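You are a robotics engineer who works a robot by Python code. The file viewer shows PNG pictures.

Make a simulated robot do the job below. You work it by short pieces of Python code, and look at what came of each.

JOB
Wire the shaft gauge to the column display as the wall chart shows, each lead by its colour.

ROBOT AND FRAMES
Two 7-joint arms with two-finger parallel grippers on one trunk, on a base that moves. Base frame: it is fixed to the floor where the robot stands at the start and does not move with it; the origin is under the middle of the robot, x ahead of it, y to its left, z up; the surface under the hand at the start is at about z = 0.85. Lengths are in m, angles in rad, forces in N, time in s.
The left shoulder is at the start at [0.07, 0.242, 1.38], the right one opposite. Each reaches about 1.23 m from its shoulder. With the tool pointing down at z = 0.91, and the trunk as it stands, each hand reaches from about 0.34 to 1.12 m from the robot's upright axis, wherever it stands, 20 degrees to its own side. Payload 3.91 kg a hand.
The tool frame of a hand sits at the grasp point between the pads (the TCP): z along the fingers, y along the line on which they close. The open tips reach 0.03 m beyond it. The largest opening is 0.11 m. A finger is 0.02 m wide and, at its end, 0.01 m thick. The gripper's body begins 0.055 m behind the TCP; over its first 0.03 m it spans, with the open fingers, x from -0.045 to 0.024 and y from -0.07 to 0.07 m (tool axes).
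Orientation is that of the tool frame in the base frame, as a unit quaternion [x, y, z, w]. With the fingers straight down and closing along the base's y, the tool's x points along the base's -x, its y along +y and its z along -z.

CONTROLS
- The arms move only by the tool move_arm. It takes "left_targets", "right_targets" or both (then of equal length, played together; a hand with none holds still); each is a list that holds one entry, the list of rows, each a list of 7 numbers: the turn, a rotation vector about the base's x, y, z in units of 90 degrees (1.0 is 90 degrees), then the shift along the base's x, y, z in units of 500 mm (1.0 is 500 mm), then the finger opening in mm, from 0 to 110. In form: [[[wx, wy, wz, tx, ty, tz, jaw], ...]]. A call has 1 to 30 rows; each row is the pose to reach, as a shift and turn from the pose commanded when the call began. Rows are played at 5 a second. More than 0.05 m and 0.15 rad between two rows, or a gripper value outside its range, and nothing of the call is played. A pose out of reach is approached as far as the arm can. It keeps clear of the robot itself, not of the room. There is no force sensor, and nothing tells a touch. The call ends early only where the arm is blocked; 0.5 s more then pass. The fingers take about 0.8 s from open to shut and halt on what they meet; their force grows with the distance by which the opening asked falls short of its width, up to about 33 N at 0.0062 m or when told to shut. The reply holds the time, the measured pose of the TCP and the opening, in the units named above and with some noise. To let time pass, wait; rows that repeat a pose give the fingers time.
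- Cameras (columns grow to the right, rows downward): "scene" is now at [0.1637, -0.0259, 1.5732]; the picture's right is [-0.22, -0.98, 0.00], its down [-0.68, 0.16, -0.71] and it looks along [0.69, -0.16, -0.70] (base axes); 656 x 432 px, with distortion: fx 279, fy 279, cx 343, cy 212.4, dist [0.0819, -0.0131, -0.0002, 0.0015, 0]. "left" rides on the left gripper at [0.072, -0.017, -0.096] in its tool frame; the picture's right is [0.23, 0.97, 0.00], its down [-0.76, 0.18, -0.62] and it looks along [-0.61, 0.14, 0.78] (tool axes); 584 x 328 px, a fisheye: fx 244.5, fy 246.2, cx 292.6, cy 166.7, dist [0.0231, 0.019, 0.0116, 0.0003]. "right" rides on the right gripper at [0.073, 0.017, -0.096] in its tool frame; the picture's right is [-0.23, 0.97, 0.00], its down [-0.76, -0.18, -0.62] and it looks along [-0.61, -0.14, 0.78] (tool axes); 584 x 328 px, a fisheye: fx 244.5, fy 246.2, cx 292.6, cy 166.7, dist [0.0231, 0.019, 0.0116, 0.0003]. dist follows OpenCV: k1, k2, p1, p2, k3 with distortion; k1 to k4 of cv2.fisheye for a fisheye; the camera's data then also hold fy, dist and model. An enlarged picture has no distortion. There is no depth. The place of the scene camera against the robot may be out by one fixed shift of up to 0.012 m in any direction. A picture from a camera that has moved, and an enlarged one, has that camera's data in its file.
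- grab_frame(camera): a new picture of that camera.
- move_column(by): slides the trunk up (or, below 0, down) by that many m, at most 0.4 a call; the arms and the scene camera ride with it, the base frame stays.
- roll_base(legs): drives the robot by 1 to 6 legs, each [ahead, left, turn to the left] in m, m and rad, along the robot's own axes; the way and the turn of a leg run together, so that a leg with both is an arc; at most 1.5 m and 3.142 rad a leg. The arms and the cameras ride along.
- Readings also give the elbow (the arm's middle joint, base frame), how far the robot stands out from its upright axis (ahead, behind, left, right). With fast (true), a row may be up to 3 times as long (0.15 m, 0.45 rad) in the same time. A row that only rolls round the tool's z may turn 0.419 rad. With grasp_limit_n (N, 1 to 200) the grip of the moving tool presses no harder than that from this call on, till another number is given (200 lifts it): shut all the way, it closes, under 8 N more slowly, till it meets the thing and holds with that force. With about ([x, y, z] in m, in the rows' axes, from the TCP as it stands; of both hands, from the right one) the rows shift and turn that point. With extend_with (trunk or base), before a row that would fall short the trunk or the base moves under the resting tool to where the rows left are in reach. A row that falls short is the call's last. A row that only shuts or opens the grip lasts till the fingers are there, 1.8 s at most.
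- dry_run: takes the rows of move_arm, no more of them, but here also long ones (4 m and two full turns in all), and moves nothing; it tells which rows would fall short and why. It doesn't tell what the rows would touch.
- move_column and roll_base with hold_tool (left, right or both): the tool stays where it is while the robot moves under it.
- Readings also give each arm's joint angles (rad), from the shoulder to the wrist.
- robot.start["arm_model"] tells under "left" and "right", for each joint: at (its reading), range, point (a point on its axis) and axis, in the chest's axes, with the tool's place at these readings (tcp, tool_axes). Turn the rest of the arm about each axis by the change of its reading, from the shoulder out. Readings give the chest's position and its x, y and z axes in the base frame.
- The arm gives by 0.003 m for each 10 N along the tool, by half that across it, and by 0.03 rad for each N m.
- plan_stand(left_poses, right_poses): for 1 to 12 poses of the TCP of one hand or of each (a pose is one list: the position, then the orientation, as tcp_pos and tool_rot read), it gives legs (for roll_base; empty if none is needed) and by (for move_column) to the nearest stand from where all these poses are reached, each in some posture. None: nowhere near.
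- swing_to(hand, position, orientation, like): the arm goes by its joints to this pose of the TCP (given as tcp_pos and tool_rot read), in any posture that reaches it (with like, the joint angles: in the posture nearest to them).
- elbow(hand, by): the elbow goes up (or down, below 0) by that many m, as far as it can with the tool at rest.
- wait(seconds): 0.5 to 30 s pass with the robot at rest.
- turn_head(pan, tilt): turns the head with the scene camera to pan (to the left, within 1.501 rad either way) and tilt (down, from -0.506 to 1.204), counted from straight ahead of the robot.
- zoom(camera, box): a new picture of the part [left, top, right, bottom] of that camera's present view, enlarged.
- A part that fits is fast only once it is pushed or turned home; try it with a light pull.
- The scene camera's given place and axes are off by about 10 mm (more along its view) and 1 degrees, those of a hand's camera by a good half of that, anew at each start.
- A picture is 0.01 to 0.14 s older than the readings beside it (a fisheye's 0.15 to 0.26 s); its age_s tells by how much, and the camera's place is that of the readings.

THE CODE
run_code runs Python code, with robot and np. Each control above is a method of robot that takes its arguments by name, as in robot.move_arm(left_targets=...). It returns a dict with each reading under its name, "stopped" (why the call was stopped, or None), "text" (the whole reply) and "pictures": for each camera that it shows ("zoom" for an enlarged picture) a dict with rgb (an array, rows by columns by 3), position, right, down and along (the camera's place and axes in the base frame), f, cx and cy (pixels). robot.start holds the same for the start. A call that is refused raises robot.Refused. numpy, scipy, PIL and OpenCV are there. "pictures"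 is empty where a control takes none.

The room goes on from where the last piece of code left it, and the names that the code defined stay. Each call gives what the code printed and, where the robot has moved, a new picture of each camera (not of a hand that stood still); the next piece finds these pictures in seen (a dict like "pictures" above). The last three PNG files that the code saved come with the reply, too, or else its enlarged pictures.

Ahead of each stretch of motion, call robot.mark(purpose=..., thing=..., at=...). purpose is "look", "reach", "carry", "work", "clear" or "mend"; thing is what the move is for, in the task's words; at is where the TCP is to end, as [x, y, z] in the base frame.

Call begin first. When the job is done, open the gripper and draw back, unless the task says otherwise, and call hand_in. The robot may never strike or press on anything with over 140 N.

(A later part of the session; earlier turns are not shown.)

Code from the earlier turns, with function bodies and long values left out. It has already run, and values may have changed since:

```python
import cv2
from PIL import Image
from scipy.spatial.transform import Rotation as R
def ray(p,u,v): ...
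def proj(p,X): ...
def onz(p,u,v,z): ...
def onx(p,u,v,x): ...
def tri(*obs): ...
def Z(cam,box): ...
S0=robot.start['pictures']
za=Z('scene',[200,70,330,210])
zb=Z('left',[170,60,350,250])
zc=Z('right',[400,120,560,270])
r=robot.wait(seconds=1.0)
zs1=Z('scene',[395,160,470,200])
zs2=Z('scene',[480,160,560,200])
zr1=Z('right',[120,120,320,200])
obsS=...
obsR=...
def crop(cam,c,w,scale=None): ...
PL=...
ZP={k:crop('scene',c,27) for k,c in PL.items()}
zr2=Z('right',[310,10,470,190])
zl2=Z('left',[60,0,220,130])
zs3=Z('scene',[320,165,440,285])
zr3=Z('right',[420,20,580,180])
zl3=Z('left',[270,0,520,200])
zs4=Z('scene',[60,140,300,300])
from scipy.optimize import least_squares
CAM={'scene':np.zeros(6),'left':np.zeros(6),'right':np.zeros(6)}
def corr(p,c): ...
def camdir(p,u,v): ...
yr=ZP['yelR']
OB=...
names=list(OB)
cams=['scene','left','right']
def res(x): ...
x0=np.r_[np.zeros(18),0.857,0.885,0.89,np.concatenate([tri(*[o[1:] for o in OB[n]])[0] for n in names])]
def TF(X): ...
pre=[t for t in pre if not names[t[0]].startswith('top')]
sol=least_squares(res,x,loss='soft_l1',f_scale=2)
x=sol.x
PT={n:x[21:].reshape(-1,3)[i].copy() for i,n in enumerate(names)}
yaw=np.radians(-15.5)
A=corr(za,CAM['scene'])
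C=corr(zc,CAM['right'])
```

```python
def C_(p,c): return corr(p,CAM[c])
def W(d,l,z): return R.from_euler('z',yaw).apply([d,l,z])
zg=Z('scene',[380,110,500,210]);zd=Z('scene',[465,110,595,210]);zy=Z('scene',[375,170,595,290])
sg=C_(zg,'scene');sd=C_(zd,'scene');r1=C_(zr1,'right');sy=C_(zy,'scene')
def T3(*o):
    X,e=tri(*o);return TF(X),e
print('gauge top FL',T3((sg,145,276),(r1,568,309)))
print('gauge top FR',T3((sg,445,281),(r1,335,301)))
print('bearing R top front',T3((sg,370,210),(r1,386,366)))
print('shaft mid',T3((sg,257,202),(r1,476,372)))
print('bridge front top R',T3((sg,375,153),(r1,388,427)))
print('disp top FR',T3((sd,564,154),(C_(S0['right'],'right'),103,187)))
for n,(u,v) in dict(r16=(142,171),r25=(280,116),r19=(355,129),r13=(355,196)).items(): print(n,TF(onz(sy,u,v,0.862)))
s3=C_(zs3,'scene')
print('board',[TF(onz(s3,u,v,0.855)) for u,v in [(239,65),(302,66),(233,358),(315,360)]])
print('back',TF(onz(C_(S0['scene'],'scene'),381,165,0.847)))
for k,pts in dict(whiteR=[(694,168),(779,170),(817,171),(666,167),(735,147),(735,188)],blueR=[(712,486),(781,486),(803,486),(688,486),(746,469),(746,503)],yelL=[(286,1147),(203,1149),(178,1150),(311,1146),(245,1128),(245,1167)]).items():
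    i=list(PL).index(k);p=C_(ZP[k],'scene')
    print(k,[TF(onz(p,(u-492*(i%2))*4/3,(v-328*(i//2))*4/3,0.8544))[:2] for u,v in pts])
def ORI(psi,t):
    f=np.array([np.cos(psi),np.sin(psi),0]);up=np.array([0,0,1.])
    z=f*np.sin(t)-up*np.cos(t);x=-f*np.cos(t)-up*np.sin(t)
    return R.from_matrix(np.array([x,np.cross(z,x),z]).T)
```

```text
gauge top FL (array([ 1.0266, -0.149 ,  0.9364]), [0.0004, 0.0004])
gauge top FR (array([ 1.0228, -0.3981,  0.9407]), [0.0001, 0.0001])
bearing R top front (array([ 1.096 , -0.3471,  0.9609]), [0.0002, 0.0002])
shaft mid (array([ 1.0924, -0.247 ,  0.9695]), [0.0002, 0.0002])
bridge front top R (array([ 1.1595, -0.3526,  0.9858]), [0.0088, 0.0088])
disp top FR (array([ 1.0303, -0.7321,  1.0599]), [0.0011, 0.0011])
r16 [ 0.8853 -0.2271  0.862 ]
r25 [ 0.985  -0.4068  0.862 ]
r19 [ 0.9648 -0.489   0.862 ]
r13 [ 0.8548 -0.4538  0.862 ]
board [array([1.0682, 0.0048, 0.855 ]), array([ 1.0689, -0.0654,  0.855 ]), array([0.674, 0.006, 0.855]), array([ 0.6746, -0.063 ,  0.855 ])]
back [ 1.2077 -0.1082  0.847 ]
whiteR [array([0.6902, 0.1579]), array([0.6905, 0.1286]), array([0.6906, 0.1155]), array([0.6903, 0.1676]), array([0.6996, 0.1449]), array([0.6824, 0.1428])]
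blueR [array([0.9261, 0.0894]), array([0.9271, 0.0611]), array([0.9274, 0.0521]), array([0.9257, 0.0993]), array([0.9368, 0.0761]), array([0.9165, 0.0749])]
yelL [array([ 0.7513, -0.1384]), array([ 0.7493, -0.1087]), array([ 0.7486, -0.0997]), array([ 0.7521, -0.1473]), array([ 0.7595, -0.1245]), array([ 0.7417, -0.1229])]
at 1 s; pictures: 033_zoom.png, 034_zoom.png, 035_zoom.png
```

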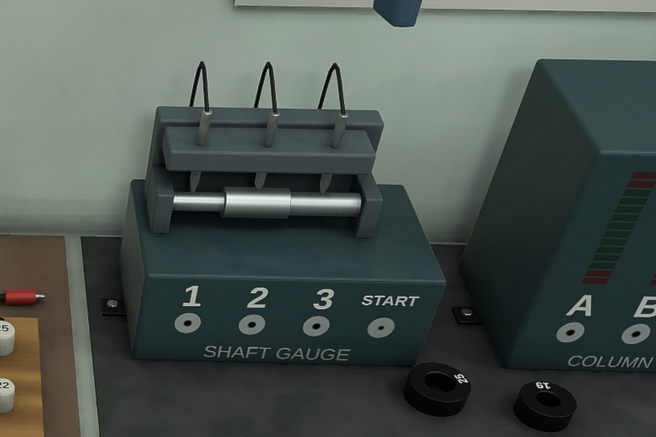

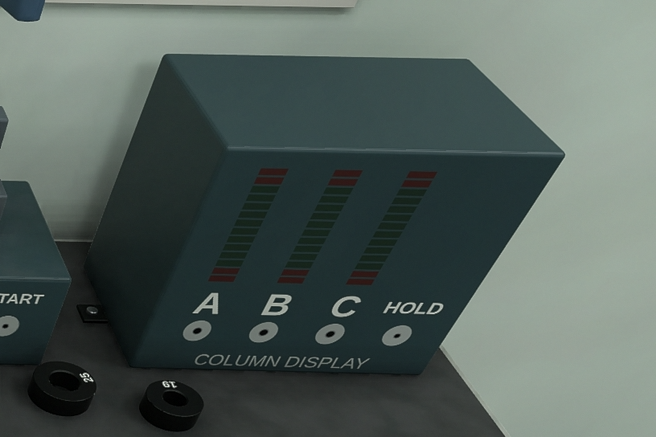

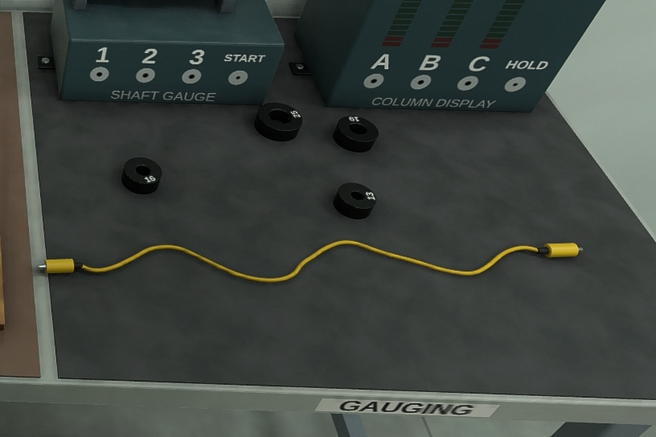

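```python
ST={'r':r}
def pose(h,r=None):
    r=r or ST['r'];return np.array(r[h+'_tcp_pos'],float),R.from_quat(r[h+'_tool_rot'])
def row(p0,R0,p,Rr,jaw): return list(map(float,np.r_[(Rr*R0.inv()).as_rotvec()/(np.pi/2),(p-p0)/0.5,jaw]))
TL,TR=np.radians(10),np.radians(25)
def test(stand,h,seq):
    B=W(*stand,0);Rb=R.from_euler('z',yaw)
    p0,R0=pose(h)
    rows=[row(p0,R0,Rb.inv().apply(W(*p)-B),Rb.inv()*ORI(yaw+np.radians(a),t),40) for p,a,t in seq]
    o=robot.dry_run(**{h+'_targets':[rows]});print(h,o['text'][:700])
stand=(0.24,-0.14)
test(stand,'left',[((0.752,-0.123,1.0),90,TL),((0.752,-0.123,0.88),90,TL),((0.85,-0.2,1.0),0,TL),((1.0,-0.247,0.915),0,TL),((0.85,-0.2,1.05),0,TL),((0.695,0.673,1.0),90,TL),((0.695,0.673,0.88),90,TL),((0.8,0.2,1.1),45,TL),((1.0,-0.358,0.915),0,TL)])
test(stand,'right',[((0.793,-0.64,1.0),-90,TR),((0.793,-0.64,0.88),-90,TR),((0.85,-0.6,1.0),0,TR),((0.99,-0.63,0.915),0,TR),((0.85,-0.6,1.05),0,TR),((0.692,0.15,1.0),-90,TR),((0.692,0.15,0.88),-90,TR),((0.8,-0.2,1.1),-45,TR),((0.99,-0.685,0.915),0,TR)])
test(stand,'left',[((0.929,0.605,1.05),90,0),((0.929,0.605,0.88),90,0),((0.8,0.2,1.1),45,TL),((1.0,-0.30,0.915),0,TL)])
test(stand,'right',[((0.927,0.08,1.0),-90,TR),((0.927,0.08,0.88),-90,TR),((0.8,-0.2,1.1),-45,TR),((0.99,-0.52,0.915),0,TR),((0.9,-0.5,1.05),0,TR),((1.1,-0.04,1.0),-90,TR),((1.1,-0.04,0.88),-90,TR)])
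```

```text
left left hand would fall short: row 1 (row 1: joint 6, 7 at its end (1 is at the shoulder); short by 0.016 m and 0.052 rad; another posture of the arm reaches the last pose; with extend_with the robot looks for a place from which the rows are in reach)
right right hand would fall short: row 6, 7, 8, 9 (row 6: joint 1, 2 at its end (1 is at the shoulder); short by 0.487 m and 1.012 rad; another posture of the arm reaches the last pose; with extend_with the robot looks for a place from which the rows are in reach)
left every row is in reach
right right hand would fall short: row 1, 2, 3, 4, 6, 7 (row 1: joint 1, 2 at its end (1 is at the shoulder); short by 0.375 m and 0.82 rad; another posture of the arm reaches the last pose; with extend_with the robot looks for a place from which the rows are in reach)
at 1 s; pictures: scene
```

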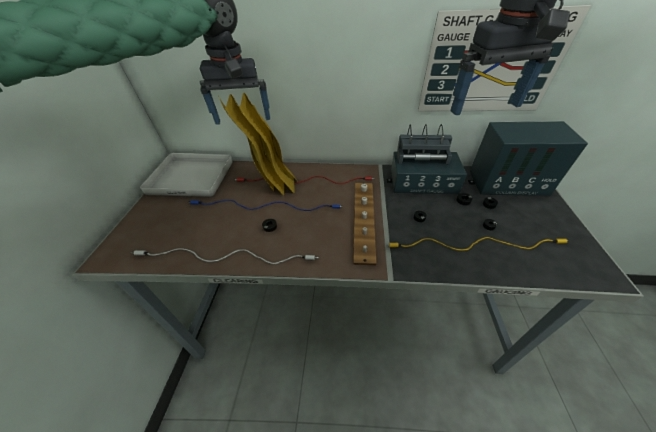

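```python
AM=robot.start['arm_model']
def FK(h,q):
    m=AM[h];Rm=np.eye(3);t=np.zeros(3);pts=[];ax=[]
    for i in range(7):
        a=np.array(m['axis'][i]);a=a/np.linalg.norm(a);p=np.array(m['point'][i])
        pts.append(Rm@p+t);ax.append(Rm@a)
        Ri=R.from_rotvec(a*(q[i]-m['at'][i])).as_matrix()
        t=Rm@(p-Ri@p)+t;Rm=Rm@Ri
    return Rm@np.array(m['tcp'])+t,Rm@np.array(m['tool_axes']).T,np.array(pts),np.array(ax)
for h in ['left','right']:
    r_=robot.start;p,M,pts,ax=FK(h,r_[h+'_joint angles'])
    Cx=np.array(r_['chest axes']).T;c=np.array(r_['chest position'])
    print(h,Cx@p+c,r_[h+'_tcp_pos'],Cx@pts[3]+c,r_[h+'_elbow'])
def chest(stand,hd=0): return W(*stand,1.378)+R.from_euler('z',yaw+hd).apply([0.013,0,0]),R.from_euler('z',yaw+hd)
def IK(h,p,Rr,q0,ch,qref=None,n=80):
    c,Rc=ch;pt=Rc.inv().apply(p-c);Rt=(Rc.inv()*Rr).as_matrix()
    lo,hi=np.array(AM[h]['range']).T;q=np.array(q0,float)
    for it in range(n):
        P,M,pts,ax=FK(h,q)
        e=np.r_[pt-P,R.from_matrix(Rt@M.T).as_rotvec()*0.3]
        J=np.vstack([np.cross(ax,P-pts).T,ax.T*0.3])
        Jp=J.T@np.linalg.inv(J@J.T+1e-4*np.eye(6));dq=Jp@e
        if qref is not None and it<n-15:
            u=(q-(lo+hi)/2)/((hi-lo)/2)
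            dq+=(np.eye(7)-np.linalg.pinv(J)@J)@(-0.15*u**5+0.03*(qref-q))
        q=np.clip(q+dq*min(1,0.3/max(1e-9,abs(dq).max())),lo,hi)
    return q,np.linalg.norm(e),TF(Rc.apply(pts[3])+c),np.minimum(q-lo,hi-q).min()
seqL=[((0.752,-0.123,1.0),90,TL),((0.752,-0.123,0.88),90,TL),((0.85,-0.2,1.0),0,TL),((1.0,-0.247,0.915),0,TL),((0.695,0.673,0.88),90,TL),((1.0,-0.358,0.915),0,TL),((0.929,0.605,0.88),90,0),((1.0,0.1,0.88),90,TL),((1.0,-0.19,0.915),0,TL)]
seqR=[((0.793,-0.64,1.0),-90,TR),((0.793,-0.64,0.88),-90,TR),((0.85,-0.6,1.0),0,TR),((0.99,-0.63,0.915),0,TR),((0.692,0.15,0.88),-90,TR),((0.99,-0.685,0.915),0,TR),((0.927,0.08,0.88),-90,TR),((0.99,-0.52,0.915),0,TR),((1.1,-0.04,0.88),-90,TR)]
qL=np.array(robot.start['left_joint angles'])
for stand in [(0.24,-0.14),(0.18,-0.14)]:
  ch=chest(stand)
  for h,seq,q0 in [('left',seqL,qL),('right',seqR,qL*np.array([1,1,-1,1,-1,1,-1]))]:
    q=q0.copy();print(stand,h)
    for p,a,t in seq:
        q,e,el,mg=IK(h,W(*p),ORI(yaw+np.radians(a),t),q,ch,q0);print(p,a,q.round(2),round(e,4),el.round(2),round(mg,2))
```

```text
left [0.8805 0.067  1.2661] [0.8909, 0.0645, 1.2584] [0.5658 0.4568 1.4363] [0.5661, 0.4566, 1.4385]
right [ 0.6079 -0.4024  1.3626] [0.6189, -0.4059, 1.3567] [ 0.2024 -0.6576  1.7018] [0.2, -0.6577, 1.7021]
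(0.24, -0.14) left
(0.752, -0.123, 1.0) 90 [ 0.83  0.48 -1.24  2.18  0.99 -2.01  3.  ] 0.0251 [0.69 0.32 1.06] 0.0
(0.752, -0.123, 0.88) 90 [ 0.68  0.49 -1.28  2.06  0.78 -1.92  2.95] 0.0 [0.63 0.33 1.  ] 0.06
(0.85, -0.2, 1.0) 0 [ 1.35  0.42 -1.73  2.01  1.11 -1.45  1.64] 0.0 [0.81 0.29 1.26] 0.51
(1.0, -0.247, 0.915) 0 [ 1.25  0.28 -1.69  1.55  1.1  -1.33  1.36] 0.0 [0.81 0.22 1.21] 0.68
(0.695, 0.673, 0.88) 90 [ 1.04  1.65 -1.71  1.74  1.27 -0.94  1.81] 0.0 [0.3  0.65 1.38] 0.77
(1.0, -0.358, 0.915) 0 [ 1.25  0.08 -1.7   1.38  1.12 -1.34  1.39] 0.0 [0.83 0.11 1.21] 0.48
(0.929, 0.605, 0.88) 90 [ 1.09  1.28 -1.56  1.37  1.52 -1.11  1.67] 0.0 [0.48 0.61 1.29] 0.89
(1.0, 0.1, 0.88) 90 [ 1.09  0.74 -1.5   1.66  1.09 -1.5   2.54] 0.0 [0.69 0.44 1.19] 0.47
(1.0, -0.19, 0.915) 0 [ 1.25  0.37 -1.68  1.62  1.09 -1.32  1.33] 0.0 [0.8  0.27 1.21] 0.69
(0.24, -0.14) right
(0.793, -0.64, 1.0) -90 [ 1.87 -0.4   2.4   2.16 -1.29 -0.41 -0.23] 0.0011 [ 0.8  -0.19  1.51] 0.0
(0.793, -0.64, 0.88) -90 [ 1.63 -0.4   2.38  2.03 -1.06 -0.43 -0.3 ] 0.0019 [ 0.82 -0.19  1.39] 0.0
(0.85, -0.6, 1.0) 0 [ 1.76 -0.4   2.26  2.17 -0.89 -1.11 -2.01] 0.0032 [ 0.81 -0.19  1.46] 0.0
(0.99, -0.63, 0.915) 0 [ 1.47 -0.4   2.03  1.78 -0.88 -1.1  -1.66] 0.0062 [ 0.82 -0.2   1.32] 0.0
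(0.692, 0.15, 0.88) -90 [ 2.29 -0.4   2.57  2.51  0.25 -0.01  0.01] 1.0055 [ 0.71 -0.19  1.69] 0.0
(0.99, -0.685, 0.915) 0 [1.85 0.03 2.57 1.72 2.04 0.66 1.07] 0.0001 [ 0.84 -0.41  1.5 ] 0.0
(0.927, 0.08, 0.88) -90 [ 2.56 -0.4   2.57  2.51  2.86 -0.51  3.  ] 0.9685 [ 0.61 -0.19  1.79] 0.0
(0.99, -0.52, 0.915) 0 [ 1.83 -0.31  2.57  1.86  2.25  0.69  1.17] 0.0003 [ 0.82 -0.23  1.49] 0.0
(1.1, -0.04, 0.88) -90 [ 2.04 -0.4   2.57  1.59  2.86 -0.79  2.25] 0.6349 [ 0.77 -0.19  1.58] 0.0
(0.18, -0.14) left
(0.752, -0.123, 1.0) 90 [ 0.98  0.5  -1.33  2.07  1.07 -1.92  3.  ] 0.0085 [0.67 0.33 1.12] 0.0
(0.752, -0.123, 0.88) 90 [ 0.8   0.49 -1.34  1.95  0.86 -1.83  2.92] 0.0 [0.62 0.32 1.04] 0.09
(0.85, -0.2, 1.0) 0 [ 1.36  0.41 -1.71  1.89  1.14 -1.41  1.53] 0.0 [0.75 0.29 1.27] 0.59
(1.0, -0.247, 0.915) 0 [ 1.26  0.23 -1.67  1.39  1.14 -1.3   1.25] 0.0 [0.76 0.19 1.22] 0.63
(0.695, 0.673, 0.88) 90 [ 1.05  1.56 -1.67  1.65  1.3  -0.99  1.79] 0.0 [0.28 0.65 1.35] 0.87
(1.0, -0.358, 0.915) 0 [ 1.26  0.03 -1.68  1.21  1.15 -1.31  1.26] 0.0 [0.77 0.09 1.21] 0.44
(0.929, 0.605, 0.88) 90 [ 1.11  1.17 -1.53  1.21  1.53 -1.16  1.62] 0.0 [0.47 0.59 1.27] 0.85
(1.0, 0.1, 0.88) 90 [ 1.14  0.67 -1.53  1.5   1.14 -1.47  2.45] 0.0 [0.66 0.41 1.2 ] 0.54
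(1.0, -0.19, 0.915) 0 [ 1.26  0.33 -1.67  1.47  1.13 -1.29  1.22] 0.0 [0.75 0.25 1.22] 0.72
(0.18, -0.14) right
(0.793, -0.64, 1.0) -90 [ 1.86 -0.4   2.38  2.04 -1.57 -0.41  0.07] 0.0032 [ 0.74 -0.19  1.5 ] 0.0
(0.793, -0.64, 0.88) -90 [ 1.63 -0.4   2.35  1.92 -1.34 -0.41 -0.01] 0.0025 [ 0.76 -0.19  1.39] 0.0
(0.85, -0.6, 1.0) 0 [ 1.77 -0.4   2.25  2.06 -0.95 -1.05 -1.9 ] 0.0044 [ 0.75 -0.19  1.46] 0.0
(0.99, -0.63, 0.915) 0 [ 1.41 -0.4   1.93  1.64 -0.91 -1.09 -1.51] 0.0017 [ 0.75 -0.2   1.29] 0.0
(0.692, 0.15, 0.88) -90 [ 2.38 -0.4   2.57  2.51  0.14  0.1   0.12] 1.0236 [ 0.62 -0.19  1.73] 0.0
(0.99, -0.685, 0.915) 0 [1.82 0.02 2.57 1.59 1.91 0.61 1.26] 0.0001 [ 0.78 -0.41  1.49] 0.0
(0.927, 0.08, 0.88) -90 [ 2.51 -0.4   2.57  2.39  2.86 -0.62  3.  ] 0.9796 [ 0.57 -0.19  1.77] 0.0
(0.99, -0.52, 0.915) 0 [ 1.82 -0.28  2.57  1.72  2.11  0.62  1.32] 0.0002 [ 0.77 -0.25  1.48] 0.0
(1.1, -0.04, 0.88) -90 [ 1.8  -0.4   2.57  1.14  2.86 -0.98  2.15] 0.4923 [ 0.75 -0.19  1.47] 0.0
at 1 s; pictures: none, as the robot has not moved
```

```python
qR0=np.array([1.3,0.6,-1.5,1.7,1.3,-1.3,0.5])
print(FK('right',qL)[0],FK('right',qL)[1].round(2))
for stand in [(0.2,-0.16)]:
  ch=chest(stand)
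  for q0 in [qR0,np.array([1.3,0.6,-1.5,1.7,1.3-np.pi,1.3,0.5-np.pi])]:
    q=q0.copy();print(stand,q0)
    for p,a,t in seqR:
        q,e,el,mg=IK('right',W(*p),ORI(yaw+np.radians(a),t),q,ch,q0);print(p,a,q.round(2),round(e,4),el.round(2),round(mg,2))
```

```text
[ 0.8674 -0.0641 -0.1037] [[-1.    0.    0.02]
 [ 0.    1.   -0.  ]
 [-0.02 -0.   -1.  ]]
(0.2, -0.16) [ 1.3  0.6 -1.5  1.7  1.3 -1.3  0.5]
(0.793, -0.64, 1.0) -90 [ 1.07  1.26 -1.44  2.1   0.99 -1.69  2.44] 0.0 [ 0.45 -0.9   1.29] 0.32
(0.793, -0.64, 0.88) -90 [ 0.82  1.18 -1.36  1.97  0.84 -1.58  2.45] 0.0 [ 0.45 -0.89  1.22] 0.42
(0.85, -0.6, 1.0) 0 [ 1.02  1.35 -1.41  2.11  0.92 -1.04  0.93] 0.0 [ 0.41 -0.92  1.31] 0.4
(0.99, -0.63, 0.915) 0 [ 0.99  1.12 -1.38  1.71  0.98 -0.93  0.74] 0.0 [ 0.5  -0.87  1.24] 0.81
(0.692, 0.15, 0.88) -90 [ 0.8  -0.18 -1.46  1.46  0.77 -2.01  3.  ] 0.0539 [ 0.65 -0.27  1.02] 0.0
(0.99, -0.685, 0.915) 0 [ 1.    1.17 -1.4   1.66  1.05 -0.88  0.65] 0.0 [ 0.48 -0.88  1.26] 0.86
(0.927, 0.08, 0.88) -90 [ 1.04 -0.12 -1.48  1.11  0.89 -1.89  2.79] 0.0 [ 0.73 -0.3   1.12] 0.12
(0.99, -0.52, 0.915) 0 [ 1.01  1.01 -1.41  1.78  0.86 -1.04  0.92] 0.0 [ 0.55 -0.84  1.22] 0.73
(1.1, -0.04, 0.88) -90 [ 1.15 -0.1  -1.49  0.75  0.92 -1.7   2.46] 0.0 [ 0.76 -0.31  1.17] 0.3
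(0.2, -0.16) [ 1.3     0.6    -1.5     1.7    -1.8416  1.3    -2.6416]
(0.793, -0.64, 1.0) -90 [ 1.2   1.26 -1.59  2.1  -2.13  1.65 -0.68] 0.0 [ 0.46 -0.9   1.31] 0.35
(0.793, -0.64, 0.88) -90 [ 1.02  1.18 -1.6   1.97 -2.26  1.52 -0.64] 0.0 [ 0.47 -0.89  1.26] 0.49
(0.85, -0.6, 1.0) 0 [ 1.09  1.35 -1.49  2.11 -2.22  1.02 -2.19] 0.0 [ 0.41 -0.92  1.31] 0.4
(0.99, -0.63, 0.915) 0 [ 1.13  1.13 -1.57  1.71 -2.14  0.88 -2.35] 0.0 [ 0.51 -0.87  1.27] 0.65
(0.692, 0.15, 0.88) -90 [ 1.24 -0.23 -1.91  1.46 -1.78  1.71  0.21] 0.0 [ 0.76 -0.24  1.2 ] 0.17
(0.99, -0.685, 0.915) 0 [ 1.15  1.17 -1.6   1.66 -2.07  0.82 -2.46] 0.0 [ 0.49 -0.88  1.28] 0.55
(0.927, 0.08, 0.88) -90 [ 1.27 -0.14 -1.84  1.11 -1.85  1.67 -0.24] 0.0 [ 0.77 -0.29  1.22] 0.26
(0.99, -0.52, 0.915) 0 [ 1.14  1.01 -1.58  1.78 -2.25  0.98 -2.16] 0.0 [ 0.56 -0.84  1.25] 0.61
(1.1, -0.04, 0.88) -90 [ 1.26 -0.11 -1.77  0.75 -1.92  1.59 -0.63] 0.0 [ 0.78 -0.31  1.22] 0.3
at 1 s; pictures: none, as the robot has not moved
```

```python
for stand,tl in [((0.19,-0.17),8),((0.19,-0.19),8),((0.19,-0.17),5)]:
    t=np.radians(tl)
    test(stand,'left',[((0.752,-0.123,0.97),90,t),((0.752,-0.123,0.88),90,t),((0.85,-0.2,1.0),0,t),((1.0,-0.247,0.915),0,t),((0.85,-0.2,1.05),0,t),((0.695,0.673,1.0),90,t),((0.695,0.673,0.88),90,t),((0.8,0.2,1.1),45,t),((1.0,-0.358,0.915),0,t)])
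    ch=chest(stand)
    print(IK('left',W(0.752,-0.123,0.97),ORI(yaw+np.pi/2,t),qL,ch,qL))
    print(IK('left',W(0.752,-0.123,0.88),ORI(yaw+np.pi/2,t),qL,ch,qL))
    q0=np.array([1.3,0.6,-1.5,1.7,1.3-np.pi,1.3,0.5-np.pi])
    print(IK('right',W(0.692,0.16,0.88),ORI(yaw-np.pi/2,TR),np.array([1.24,-0.23,-1.91,1.46,-1.78,1.71,0.21]),ch,q0))
    print(IK('right',W(0.692,0.2,0.98),ORI(yaw-np.pi/2,TR),np.array([1.24,-0.23,-1.91,1.46,-1.78,1.71,0.21]),ch,q0))
```

```text
left every row is in reach
(array([ 0.9661,  0.5789, -1.3793,  2.0973,  1.0503, -1.8235,  3.002 ]), np.float64(0.0021539600871220395), array([0.6556, 0.3402, 1.1195]), np.float64(0.0))
(array([ 0.7778,  0.5544, -1.3173,  2.0038,  0.8635, -1.7952,  2.8977]), np.float64(3.745948305723812e-16), array([0.6058, 0.3288, 1.047 ]), np.float64(0.10429136771808123))
(array([ 1.2298, -0.2636, -1.8981,  1.3916, -1.7799,  1.7187,  0.1725]), np.float64(3.638753365025104e-16), array([ 0.7412, -0.235 ,  1.201 ]), np.float64(0.13787828484867404))
(array([ 1.4067, -0.3381, -1.8758,  1.3954, -1.5905,  1.724 ,  0.1942]), np.float64(4.469569381292395e-16), array([ 0.7508, -0.1968,  1.2914]), np.float64(0.06328372180483893))
left every row is in reach
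(array([ 0.9993,  0.6233, -1.4148,  2.1144,  1.0707, -1.7848,  3.002 ]), np.float64(0.0009940753505148616), array([0.6529, 0.3408, 1.1378]), np.float64(0.0))
(array([ 0.7822,  0.5934, -1.3209,  2.0204,  0.8725, -1.777 ,  2.8863]), np.float64(4.988006546253372e-16), array([0.5998, 0.3273, 1.0556]), np.float64(0.11567254687139439))
(array([ 1.2168, -0.2988, -1.8891,  1.3399, -1.7856,  1.7277,  0.1557]), np.float64(3.907037252166028e-16), array([ 0.7328, -0.237 ,  1.1973]), np.float64(0.10264854607288249))
(array([ 1.3917, -0.373 , -1.8661,  1.3405, -1.5994,  1.7375,  0.1763]), np.float64(2.5687649216302296e-16), array([ 0.7418, -0.1995,  1.2857]), np.float64(0.028395752648777806))
left every row is in reach
(array([ 0.9697,  0.5989, -1.3804,  2.1069,  1.0622, -1.7646,  3.002 ]), np.float64(0.0003940826731786783), array([0.6518, 0.3496, 1.1235]), np.float64(0.0))
(array([ 0.7484,  0.5662, -1.2805,  2.0135,  0.8619, -1.7605,  2.8753]), np.float64(4.816075146937047e-16), array([0.5946, 0.3347, 1.0402]), np.float64(0.12663344563007772))
(array([ 1.2298, -0.2636, -1.8981,  1.3916, -1.7799,  1.7187,  0.1725]), np.float64(3.638753365025104e-16), array([ 0.7412, -0.235 ,  1.201 ]), np.float64(0.13787828484867404))
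(array([ 1.4067, -0.3381, -1.8758,  1.3954, -1.5905,  1.724 ,  0.1942]), np.float64(4.469569381292395e-16), array([ 0.7508, -0.1968,  1.2914]), np.float64(0.06328372180483893))
at 1 s; pictures: scene
```

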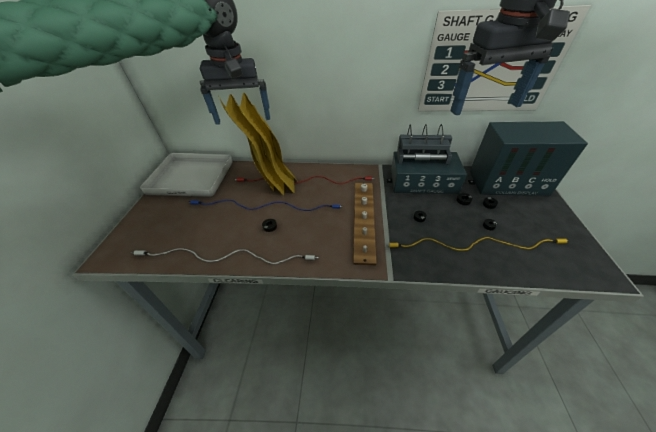

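```python
th=yaw-0.003
tgt=W(0.19,-0.16,0)[:2]-np.array([0.0018,0.0008])
V=np.array([[np.sin(th)/th,-(1-np.cos(th))/th],[(1-np.cos(th))/th,np.sin(th)/th]])
al=np.linalg.solve(V,tgt);print(al,th)
robot.mark(purpose='reach',thing='yellow lead',at=list(map(float,W(1.08,-0.095,1.258))))
r=robot.roll_base(legs=[[float(al[0]),float(al[1]),float(th)]]);ST['r']=r
print(r['text'])
print(TF(np.r_[r['robot x, y, heading'][:2],0]))
```

```text
[ 0.1658 -0.1855] -0.27352603405912107
clock: 4.0
left_tcp_pos: [1.0184, -0.3798, 1.2581]
left_tool_rot: [0.133, 0.991, 0.003, -0.001]
left_gripper_width: 0.1102
left_joint angles: [1.689, 0.475, -1.606, 1.443, 1.667, -1.599, 0.969]
left_elbow: [0.808, 0.0871, 1.4352]
right_tcp_pos: [0.6319, -0.761, 1.3543]
right_tool_rot: [0.133, 0.991, 0.002, -0.002]
right_gripper_width: 0.1097
right_joint angles: [-0.286, 2.246, 0.307, 2.094, -1.018, 1.222, -2.512]
right_elbow: [0.1631, -0.8927, 1.7028]
trunk travel left (down, up): [-0.825, 0.115]
robot x, y, heading: [0.1376, -0.208, -0.267]
stands out: [0.949, 0.27, 0.537, 0.763]
chest position: [0.1527, -0.2126, 1.3797]
chest axes: [[0.9644, -0.2643, -0.01], [0.2643, 0.9644, 0.003], [0.0088, -0.0056, 0.9999]]
head pan, tilt: [-0.223, 0.768]
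[ 0.1882 -0.1637  0.    ]
at 4 s; pictures: scene, right, left
```

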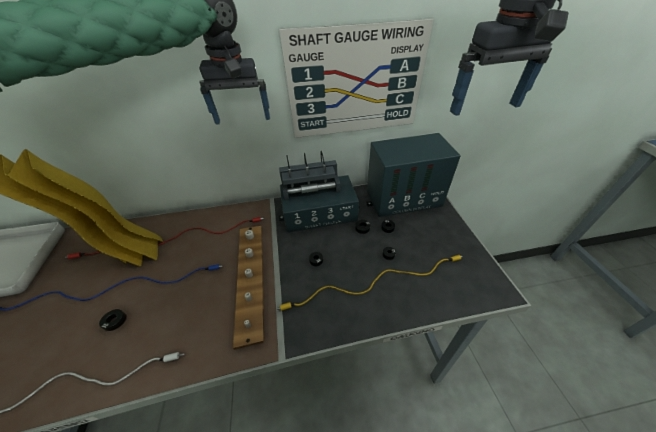

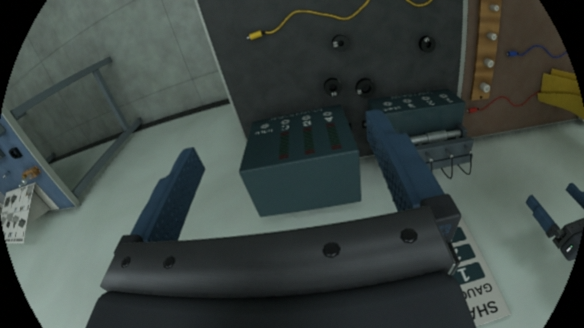

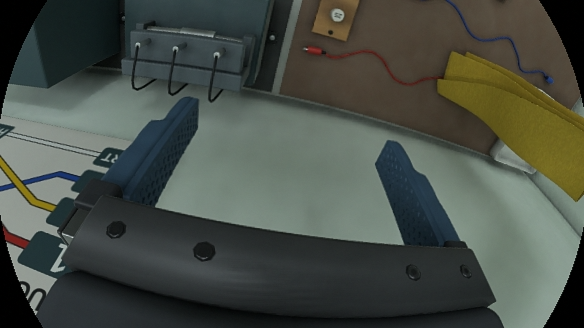

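```python
def G(cam): return robot.grab_frame(camera=cam)['pictures'][cam]
def ZA(cam,X,w,g=None):
    g=g or G(cam);u,v=proj(C_(g,cam),X);H,Wd=g['rgb'].shape[:2]
    hw=w if cam!='scene' else w*2/3
    b=[max(0,u-w),max(0,v-hw),min(Wd,u+w),min(H,v+hw)]
    return Z(cam,b)
def show(ims,name='m.png',cols=2,size=None):
    ims=[i['rgb'] if isinstance(i,dict) else i for i in ims]
    H=max(i.shape[0] for i in ims);Wd=max(i.shape[1] for i in ims);rows=-(-len(ims)//cols)
    M=np.zeros((H*rows,Wd*cols,3),np.uint8)
    for k,i in enumerate(ims): M[(k//cols)*H:(k//cols)*H+i.shape[0],(k%cols)*Wd:(k%cols)*Wd+i.shape[1]]=i
    Image.fromarray(M).save(name)
PT['sA']=2*PT['sB']-PT['sC']
ch1=Z('scene',[265,10,450,145])
def holes(p,cam,keys,rad=0.006,dbg=False):
    # centre of the black hole within the grey disc
    q=C_(p,cam);g=cv2.cvtColor(p['rgb'],cv2.COLOR_RGB2GRAY).astype(float);out={}
    for k in keys:
        X=PT[k];dep=(X-q['position'])@q['along']
        if dep<=0: continue
        u,v=proj(q,X);rr=int(max(8,p['f']*0.02/dep))
        if not(0<=u<g.shape[1] and 0<=v<g.shape[0]): continue
        u0,v0=max(0,int(u)-rr),max(0,int(v)-rr);s=cv2.GaussianBlur(g[v0:int(v)+rr,u0:int(u)+rr],(0,0),0.7)
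        hi=np.percentile(s,93);m=(s>0.6*hi).astype(np.uint8)
        cs,hr=cv2.findContours(m,cv2.RETR_CCOMP,cv2.CHAIN_APPROX_NONE);best=None
        for c,h_ in zip(cs,hr[0] if hr is not None else []):
            if h_[3]<0 or len(c)<6: continue
            mk=np.zeros_like(m);cv2.drawContours(mk,[c],-1,1,-1)
            if s[mk>0].min()>0.33*hi: continue
            w=np.clip(0.75*hi-s,0,0.45*hi)*cv2.dilate(mk,np.ones((3,3),np.uint8));yy,xx=np.indices(s.shape)
            cu,cv_=(w*xx).sum()/w.sum()+u0,(w*yy).sum()/w.sum()+v0
            dd=np.hypot(cu-u,cv_-v)
            if best is None or dd<best[0]: best=(dd,cu,cv_)
        if best: out[k]=(best[1],best[2])
        if dbg and best: print(k,np.round([u,v]),np.round(best,1))
    return out
SG=['s1','s2','s3','sSTART'];SD=['sA','sB','sC','sHOLD']
b_s1=ZA('scene',(PT['s2']+PT['s3'])/2,50);b_s2=ZA('scene',(PT['sB']+PT['sC'])/2,50)
b_r1=ZA('right',(PT['s2']+PT['s3'])/2,45);b_r2=ZA('right',(PT['sB']+PT['sC'])/2,45)
for p,c,k in [(b_s1,'scene',SG),(b_s2,'scene',SD),(b_r1,'right',SG),(b_r2,'right',SD),(zs1,'scene',SG),(zs2,'scene',SD),(zr1,'right',SG+SD[1:])]:
    print(c);holes(p,c,k,dbg=True)
show([ch1],'chart.png',1);show([b_s1,b_s2,b_r1,b_r2])
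```

```text
scene
s1 [169. 245.] [ 11.3 157.8 246.9]
s2 [275. 228.] [  9.5 265.3 229.3]
s3 [380. 211.] [  8.9 370.8 212. ]
sSTART [484. 194.] [  9.3 474.4 195. ]
scene
sA [195. 243.] [ 11.5 183.9 244.8]
sB [289. 228.] [  8.8 280.5 229. ]
sC [382. 213.] [  6.2 375.5 213.4]
sHOLD [474. 198.] [  4.8 468.8 198.1]
right
s1 [417. 296.] [ 12.4 428.9 292.2]
s2 [307. 318.] [  9.7 315.7 315.1]
s3 [197. 340.] [  8.5 205.5 337.4]
sSTART [ 90. 362.] [  8.7  98.  359.1]
right
sA [488. 270.] [ 14.8 500.9 262.8]
sB [358. 295.] [ 10.8 367.5 289.8]
sC [232. 321.] [  7.3 237.4 316. ]
sHOLD [107. 346.] [  5.5 110.4 341.6]
scene
s1 [103. 255.] [  0.9 101.9 254.5]
s2 [232. 259.] [  1.  232.2 257.6]
s3 [362. 262.] [  1.2 362.9 260.9]
sSTART [495. 265.] [  1.1 494.1 264.1]
scene
sA [143. 268.] [  4.6 138.2 268.3]
sB [271. 272.] [  1.6 269.9 271.5]
sC [401. 275.] [  1.5 402.2 274.9]
sHOLD [532. 278.] [  2.9 534.8 278.1]
right
s1 [528. 280.] [  0.9 528.3 279.4]
s2 [480. 278.] [  0.8 479.4 277.5]
s3 [431. 276.] [  0.8 430.3 275.6]
sB [185. 267.] [  1.1 185.8 266.1]
sC [136. 265.] [  1.  135.4 264.1]
at 4 s; pictures: chart.png, m.png
```

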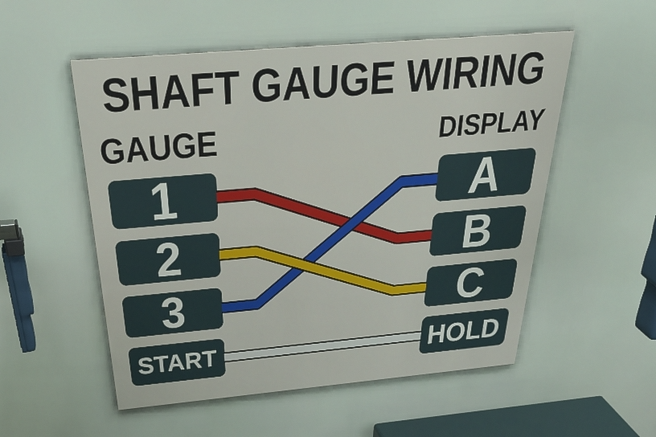

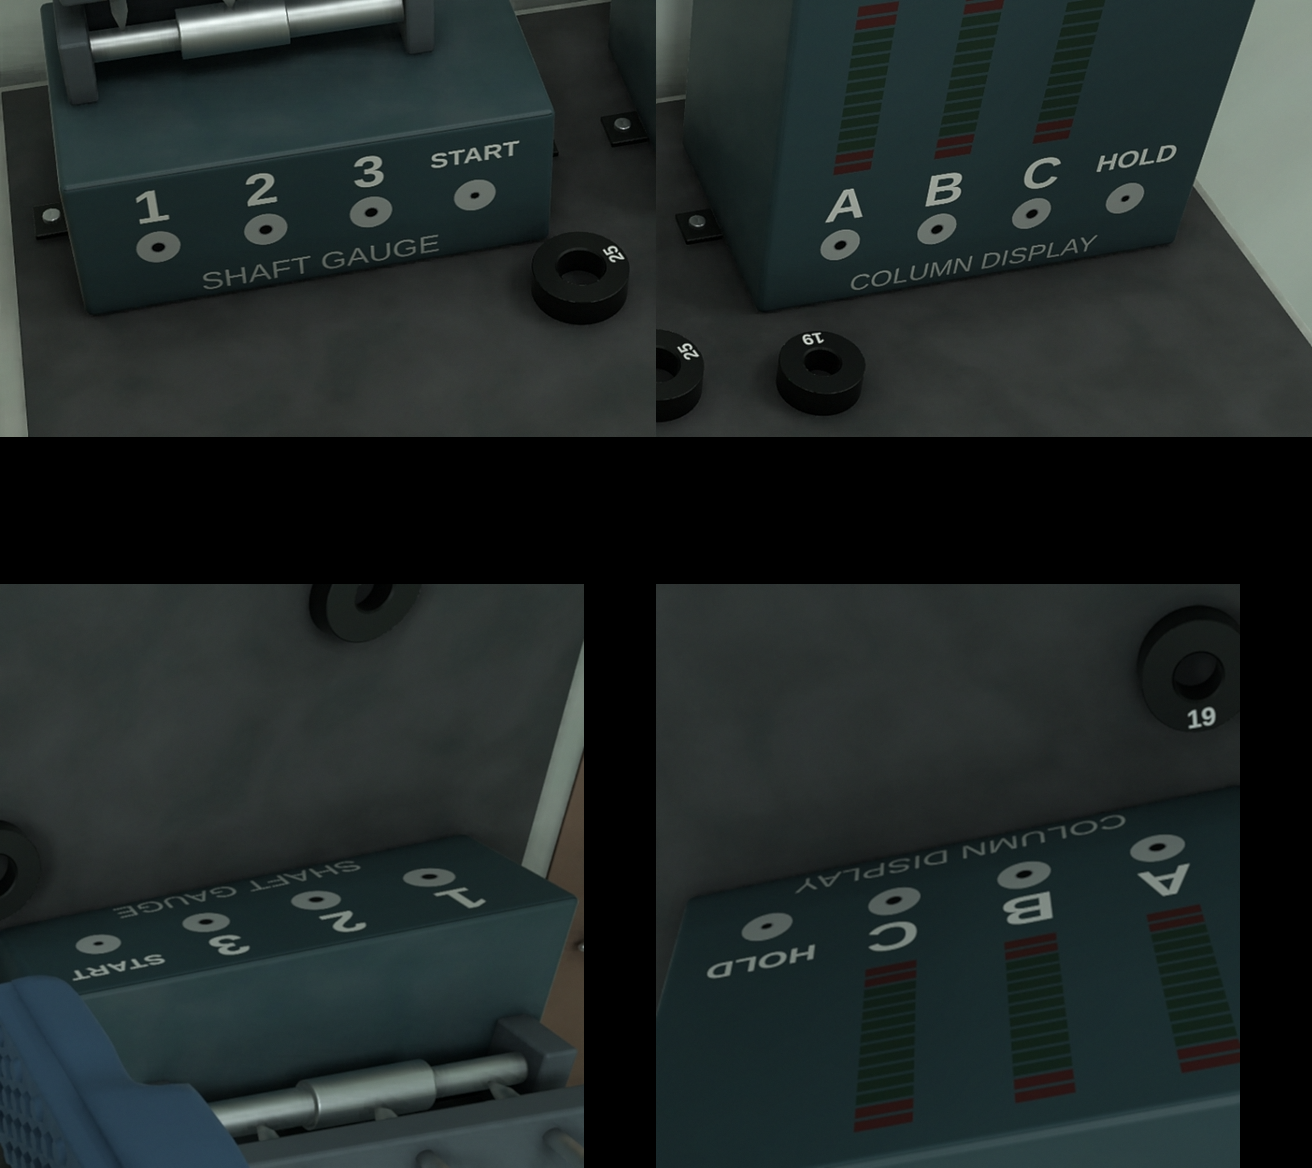

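```python
def cmask(rgb,col):
    hsv=cv2.cvtColor(cv2.GaussianBlur(rgb,(0,0),0.8),cv2.COLOR_RGB2HSV).astype(int);H,S,V=hsv[...,0],hsv[...,1],hsv[...,2]
    if col=='yel': return (H>18)&(H<36)&(S>150)&(V>60)
    if col=='red': return ((H<7)|(H>170))&(S>135)&(V>40)
    if col=='blue': return (H>106)&(H<125)&(S>140)&(V>40)
    if col=='white': return (S<45)&(V>85)
def plugc(p,cam,name):
    q=C_(p,cam);X=PT[name];dep=(X-q['position'])@q['along'];u,v=proj(q,X)
    m=cmask(p['rgb'],name[:-1]).astype(np.uint8);k=max(3,int(p['f']*0.007/np.linalg.norm(X-q['position'])))
    m=cv2.morphologyEx(m,cv2.MORPH_CLOSE,np.ones((3,3),np.uint8))
    m=cv2.morphologyEx(m,cv2.MORPH_OPEN,cv2.getStructuringElement(cv2.MORPH_ELLIPSE,(k|1,k|1)))
    n,lab,st,ce=cv2.connectedComponentsWithStats(m)
    i=1+np.argmin(np.hypot(ce[1:,0]-u,ce[1:,1]-v));hull=cv2.convexHull(np.argwhere(lab==i)[:,::-1].astype(np.int32));M=cv2.moments(hull)
    return M['m10']/M['m00'],M['m01']/M['m00'],hull
new=[];ims=[]
for cam,ns,w in [('scene',['yelL','yelR','redR','redL','blueR','whiteR'],30),('left',['redR','blueR','blueL'],30),('right',['yelR','redR','blueR'],30)]:
    g=G(cam)
    for n in ns:
        p=ZA(cam,PT[n],w,g)
        try: u,v,hull=plugc(p,cam,n)
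        except Exception as e: print(n,cam,e);continue
        im=p['rgb'].copy();cv2.drawContours(im,[hull],-1,(0,255,0),1);ims.append(cv2.resize(im,None,fx=.6,fy=.6))
        new.append((n,cam,p,u,v));print(cam,n,np.round([u,v]),proj(C_(p,cam),PT[n]).round())
show(ims,cols=4)
b_l1=ZA('left',PT['boltB'],45);b_s3=ZA('scene',PT['p19'],95);b_r3=ZA('right',PT['p22'],55)
show([b_l1,b_s3,b_r3],'m2.png',2)
```

```text
scene yelL [311. 234.] [331. 223.]
scene yelR [322. 229.] [332. 222.]
scene redR [309. 226.] [326. 223.]
scene redL [292. 235.] [325. 227.]
scene blueR [300. 232.] [325. 228.]
scene whiteR [307. 239.] [332. 229.]
left redR [310. 320.] [288. 317.]
left blueR [341.  71.] [314.  67.]
left blueL [416. 511.] [409. 512.]
right yelR [321. 310.] [311. 319.]
right redR [266. 313.] [258. 314.]
right blueR [258. 325.] [248. 326.]
at 4 s; pictures: m.png, m2.png
```

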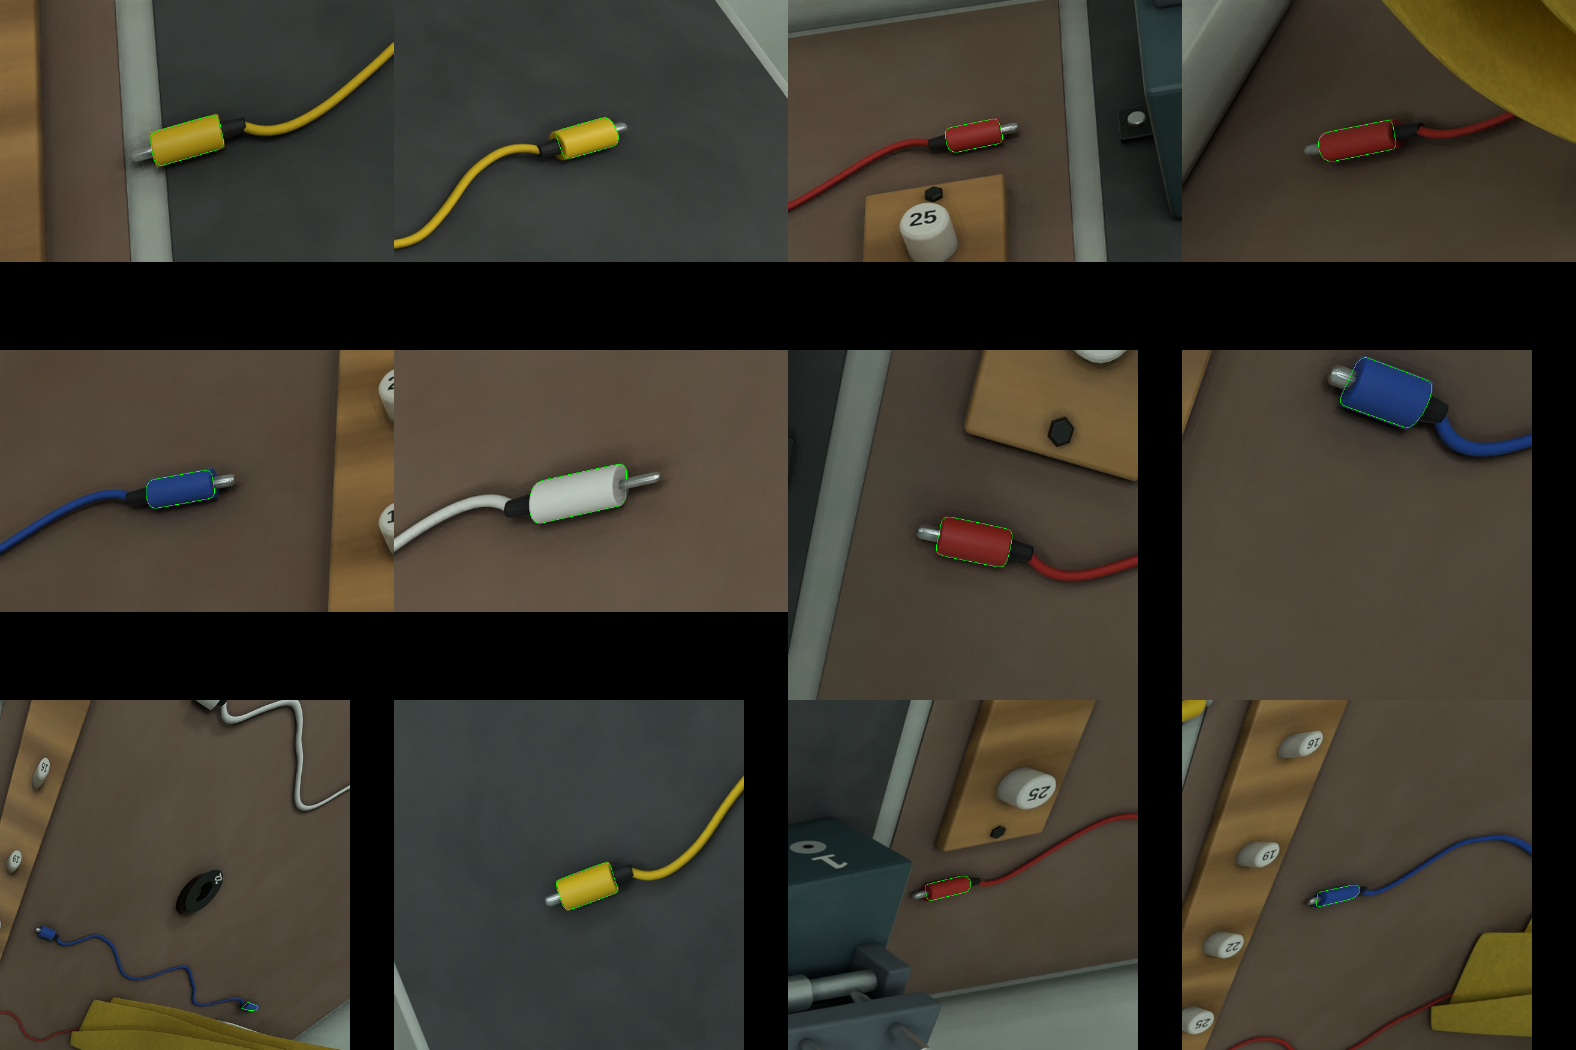

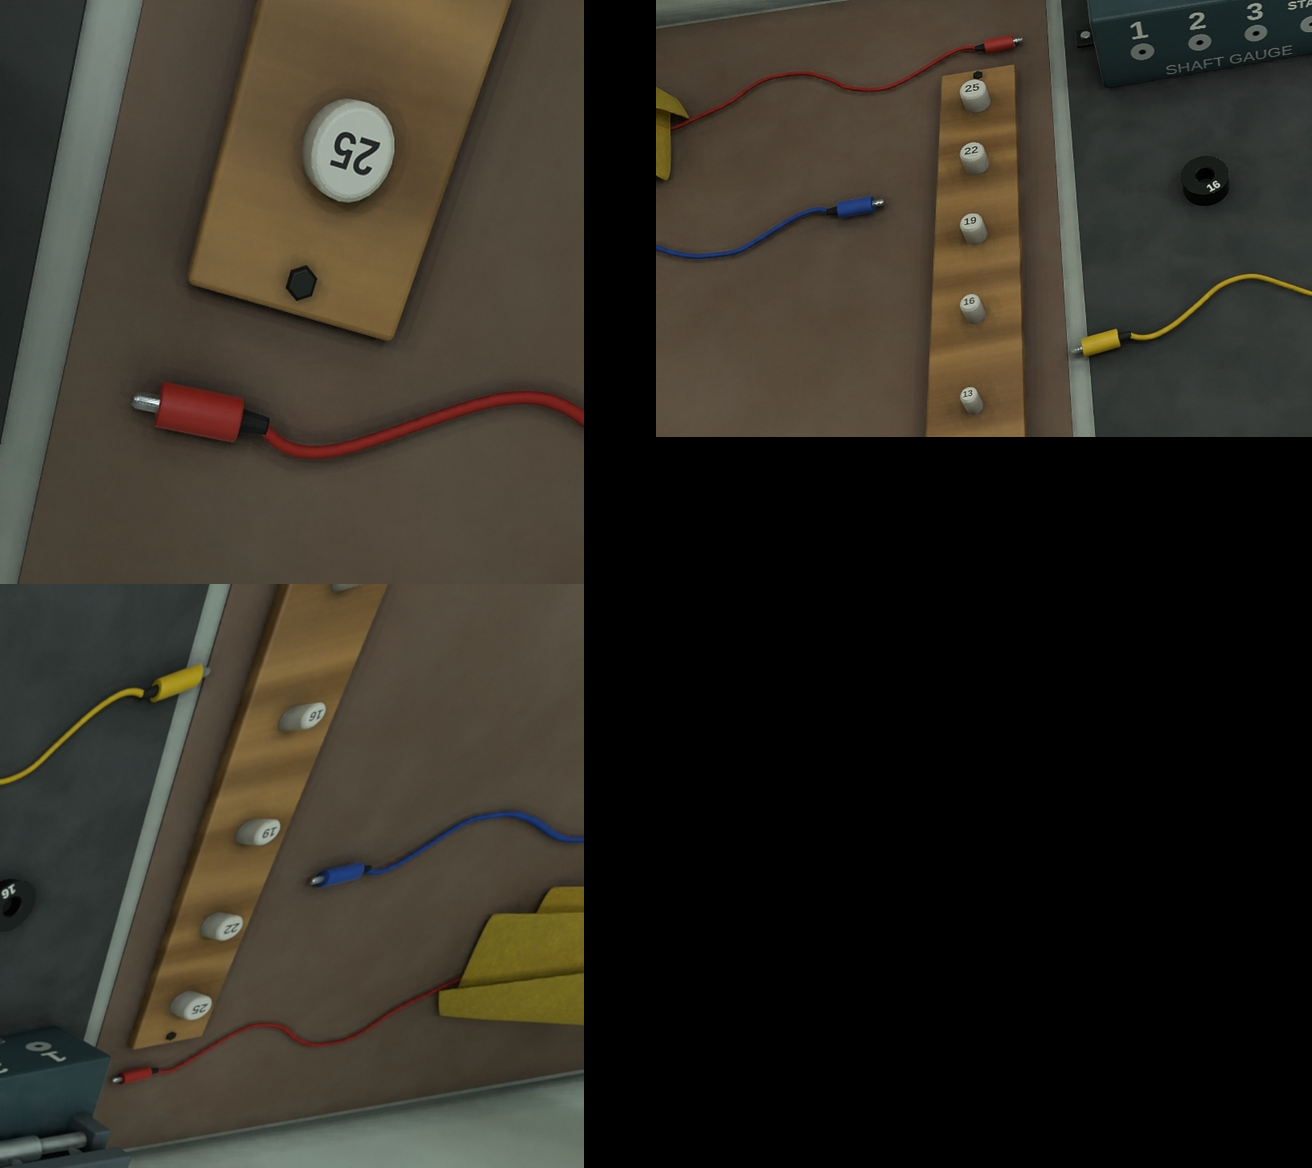

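```python
OBS=[]
def addob(n,cam,p,u,v,sig=0.001,ep=1):
    M=np.array([p['right'],p['down'],p['along']],float).T;U,_,Vt=np.linalg.svd(M)
    OBS.append(dict(n=n,cam=cam,M=U@Vt,o=np.array(p['position'],float),d=camdir(p,u,v),sig=sig,ep=ep))
for n in names:
    if n.startswith('top') or n[0]=='s': continue
    for c,p,u,v in OB[n]: addob(n,c,p,u-0.3,v-0.5,0.0015,0)
addob('s1','left',zl2,42,199,0.002,0)
for p,c,k,ep in [(b_s1,'scene',SG,1),(b_s2,'scene',SD,1),(b_r1,'right',SG,1),(b_r2,'right',SD,1),(zs1,'scene',SG,0),(zs2,'scene',SD,0),(zr1,'right',SG+SD[1:],0)]:
    for n,(u,v) in holes(p,c,k).items(): addob(n,c,p,u,v,0.0008,ep)
for n,cam,p,u,v in new: addob(n,cam,p,u,v,0.0012)
addob('p25','left',b_l1,355,153,0.0015);addob('boltB','left',b_l1,301,283)
for n,(u,v) in dict(p25=(972,88),p22=(971,150),p19=(970,221),p16=(969,301),p13=(968,393),boltB=(977,74),gbolt=(1085,35)).items(): addob(n,'scene',b_s3,u-656,v,0.0015)
for n,(u,v) in dict(p25=(199,1008),p22=(231,928),p19=(269,832),p16=(315,716),boltB=(171,1036)).items(): addob(n,'right',b_r3,u,v-584,0.0015)
BASE=np.zeros(3);ZZ=np.array([0.8544,0.8896,0.878])
def BA(verbose=True):
    global BASE,ZZ
    ns=sorted({o['n'] for o in OBS});idx=np.array([ns.index(o['n']) for o in OBS]);ci=np.array([cams.index(o['cam']) for o in OBS])
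    M=np.array([o['M'] for o in OBS]);O=np.array([o['o'] for o in OBS]);D=np.array([o['d'] for o in OBS]);sg=np.array([o['sig'] for o in OBS]);e0=np.array([o['ep']==0 for o in OBS])
    def parts(x):
        Cc=x[:18].reshape(3,6);b=x[18:21];P=x[24:].reshape(-1,3);X=P[idx].copy()
        X[e0]=R.from_euler('z',b[2]).apply(X[e0])+[b[0],b[1],0]
        v=np.einsum('nji,nj->ni',M,X-O)-Cc[ci,3:];v=R.from_rotvec(Cc[ci,:3]).inv().apply(v);rg=np.linalg.norm(v,axis=1)
        return v/rg[:,None]-D,rg
    def f(x):
        Cc=x[:18].reshape(3,6);b=x[18:21];zp,zs,zg=x[21:24];P=x[24:].reshape(-1,3)
        e,rg=parts(x);r=list((e/np.hypot(sg,0.0003/rg)[:,None]).ravel())
        for i,c in enumerate(cams):
            k=1 if c=='scene' else 0.55
            r+=list(Cc[i,:3]/(0.012*k))+list(Cc[i,3:]/(0.007*k))
        r+=list(b/[0.01,0.01,0.01])
        for i,n in enumerate(ns):
            if n in PL: r.append((P[i,2]-zp)/0.0004)
            if n=='FL': r.append((P[i,2]-zp+0.0075)/0.002)
            if n[0]=='s': r.append((P[i,2]-zs)/0.0003)
            if n[0]=='p': r.append((P[i,2]-zg)/0.001)
        r.append((zp-0.8575)/0.008)
        return np.array(r)
    x0=np.r_[np.concatenate([CAM[c] for c in cams]),BASE,ZZ,np.concatenate([PT[n] for n in ns])]
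    s=least_squares(f,x0,loss='soft_l1',f_scale=2,x_scale=0.001);x=s.x
    sd=np.sqrt(np.diag(np.linalg.pinv(s.jac.T@s.jac)))
    for i,c in enumerate(cams): CAM[c]=x[6*i:6*i+6].copy();print(c,np.degrees(CAM[c][:3]).round(2),(CAM[c][3:]*1000).round(1),'sd',np.degrees(sd[6*i:6*i+3]).round(2),(sd[6*i+3:6*i+6]*1000).round(1))
    BASE=x[18:21].copy();ZZ=x[21:24].copy();print('base',BASE,'z',ZZ,sd[21:24],'cost',round(s.cost,1),len(OBS))
    e,rg=parts(x)
    for i,n in enumerate(ns):
        PT[n]=x[24:].reshape(-1,3)[i].copy()
        if verbose and (n in PL or n[0]=='s'): print(n,TF(PT[n]),'res mm',(np.linalg.norm(e,axis=1)*rg*1000)[idx==i].round(1)[-8:])
BA()
```

```text
scene [0.03 0.21 0.34] [ 3.7 -1.8  6. ] sd [0.17 0.19 0.17] [3.6 3.6 5.2]
left [-0.14  0.28 -0.2 ] [-3.2  1.1  4.4] sd [0.27 0.17 0.19] [3.3 3.2 3.6]
right [ 0.04 -0.06 -0.28] [  2.5  -2.2 -11.1] sd [0.2  0.16 0.19] [3.3 3.  3.8]
base [ 0.0004 -0.0056  0.0005] z [0.8552 0.8913 0.8804] [0.005  0.0048 0.0049] cost 21.3 103
blueL [0.9279 0.6069 0.8552] res mm [0.5 0.9 1.  0.5]
blueR [0.9274 0.0779 0.8552] res mm [0.7 0.5 0.6 0.1 0.8]
redL [1.0728 0.4798 0.8552] res mm [0.2 0.4 1.3]
redR [ 1.1018 -0.0464  0.8553] res mm [0.7 2.2 1.  0.4 0.1 0.6]
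s1 [ 1.0222 -0.1878  0.8913] res mm [0.3 0.1 0.1 0.4 0.2]
s2 [ 1.0221 -0.2435  0.8913] res mm [0.1 0.  0.3 0.2]
s3 [ 1.022  -0.2992  0.8913] res mm [0.1 0.  0.3 0.2]
sA [ 1.0214 -0.5169  0.8913] res mm [0.4 0.2 0.1]
sB [ 1.0214 -0.5726  0.8913] res mm [0.3 0.3 0.2 0.3]
sC [ 1.0212 -0.6283  0.8913] res mm [0.4 0.3 0.2 0.3]
sHOLD [ 1.021  -0.684   0.8913] res mm [0.5 0.2 0.1]
sSTART [ 1.0219 -0.355   0.8913] res mm [0.1 0.  0.2]
whiteL [0.6946 0.6741 0.8552] res mm [0.5 0.1 0.5]
whiteR [0.691  0.1468 0.8552] res mm [0.5 0.7 0.8]
yelL [ 0.7515 -0.1198  0.8552] res mm [1.  0.9 0.6]
yelR [ 0.793  -0.6472  0.8552] res mm [0.9 0.7 0.4 0.1]
at 4 s; pictures: none, as the robot has not moved
```

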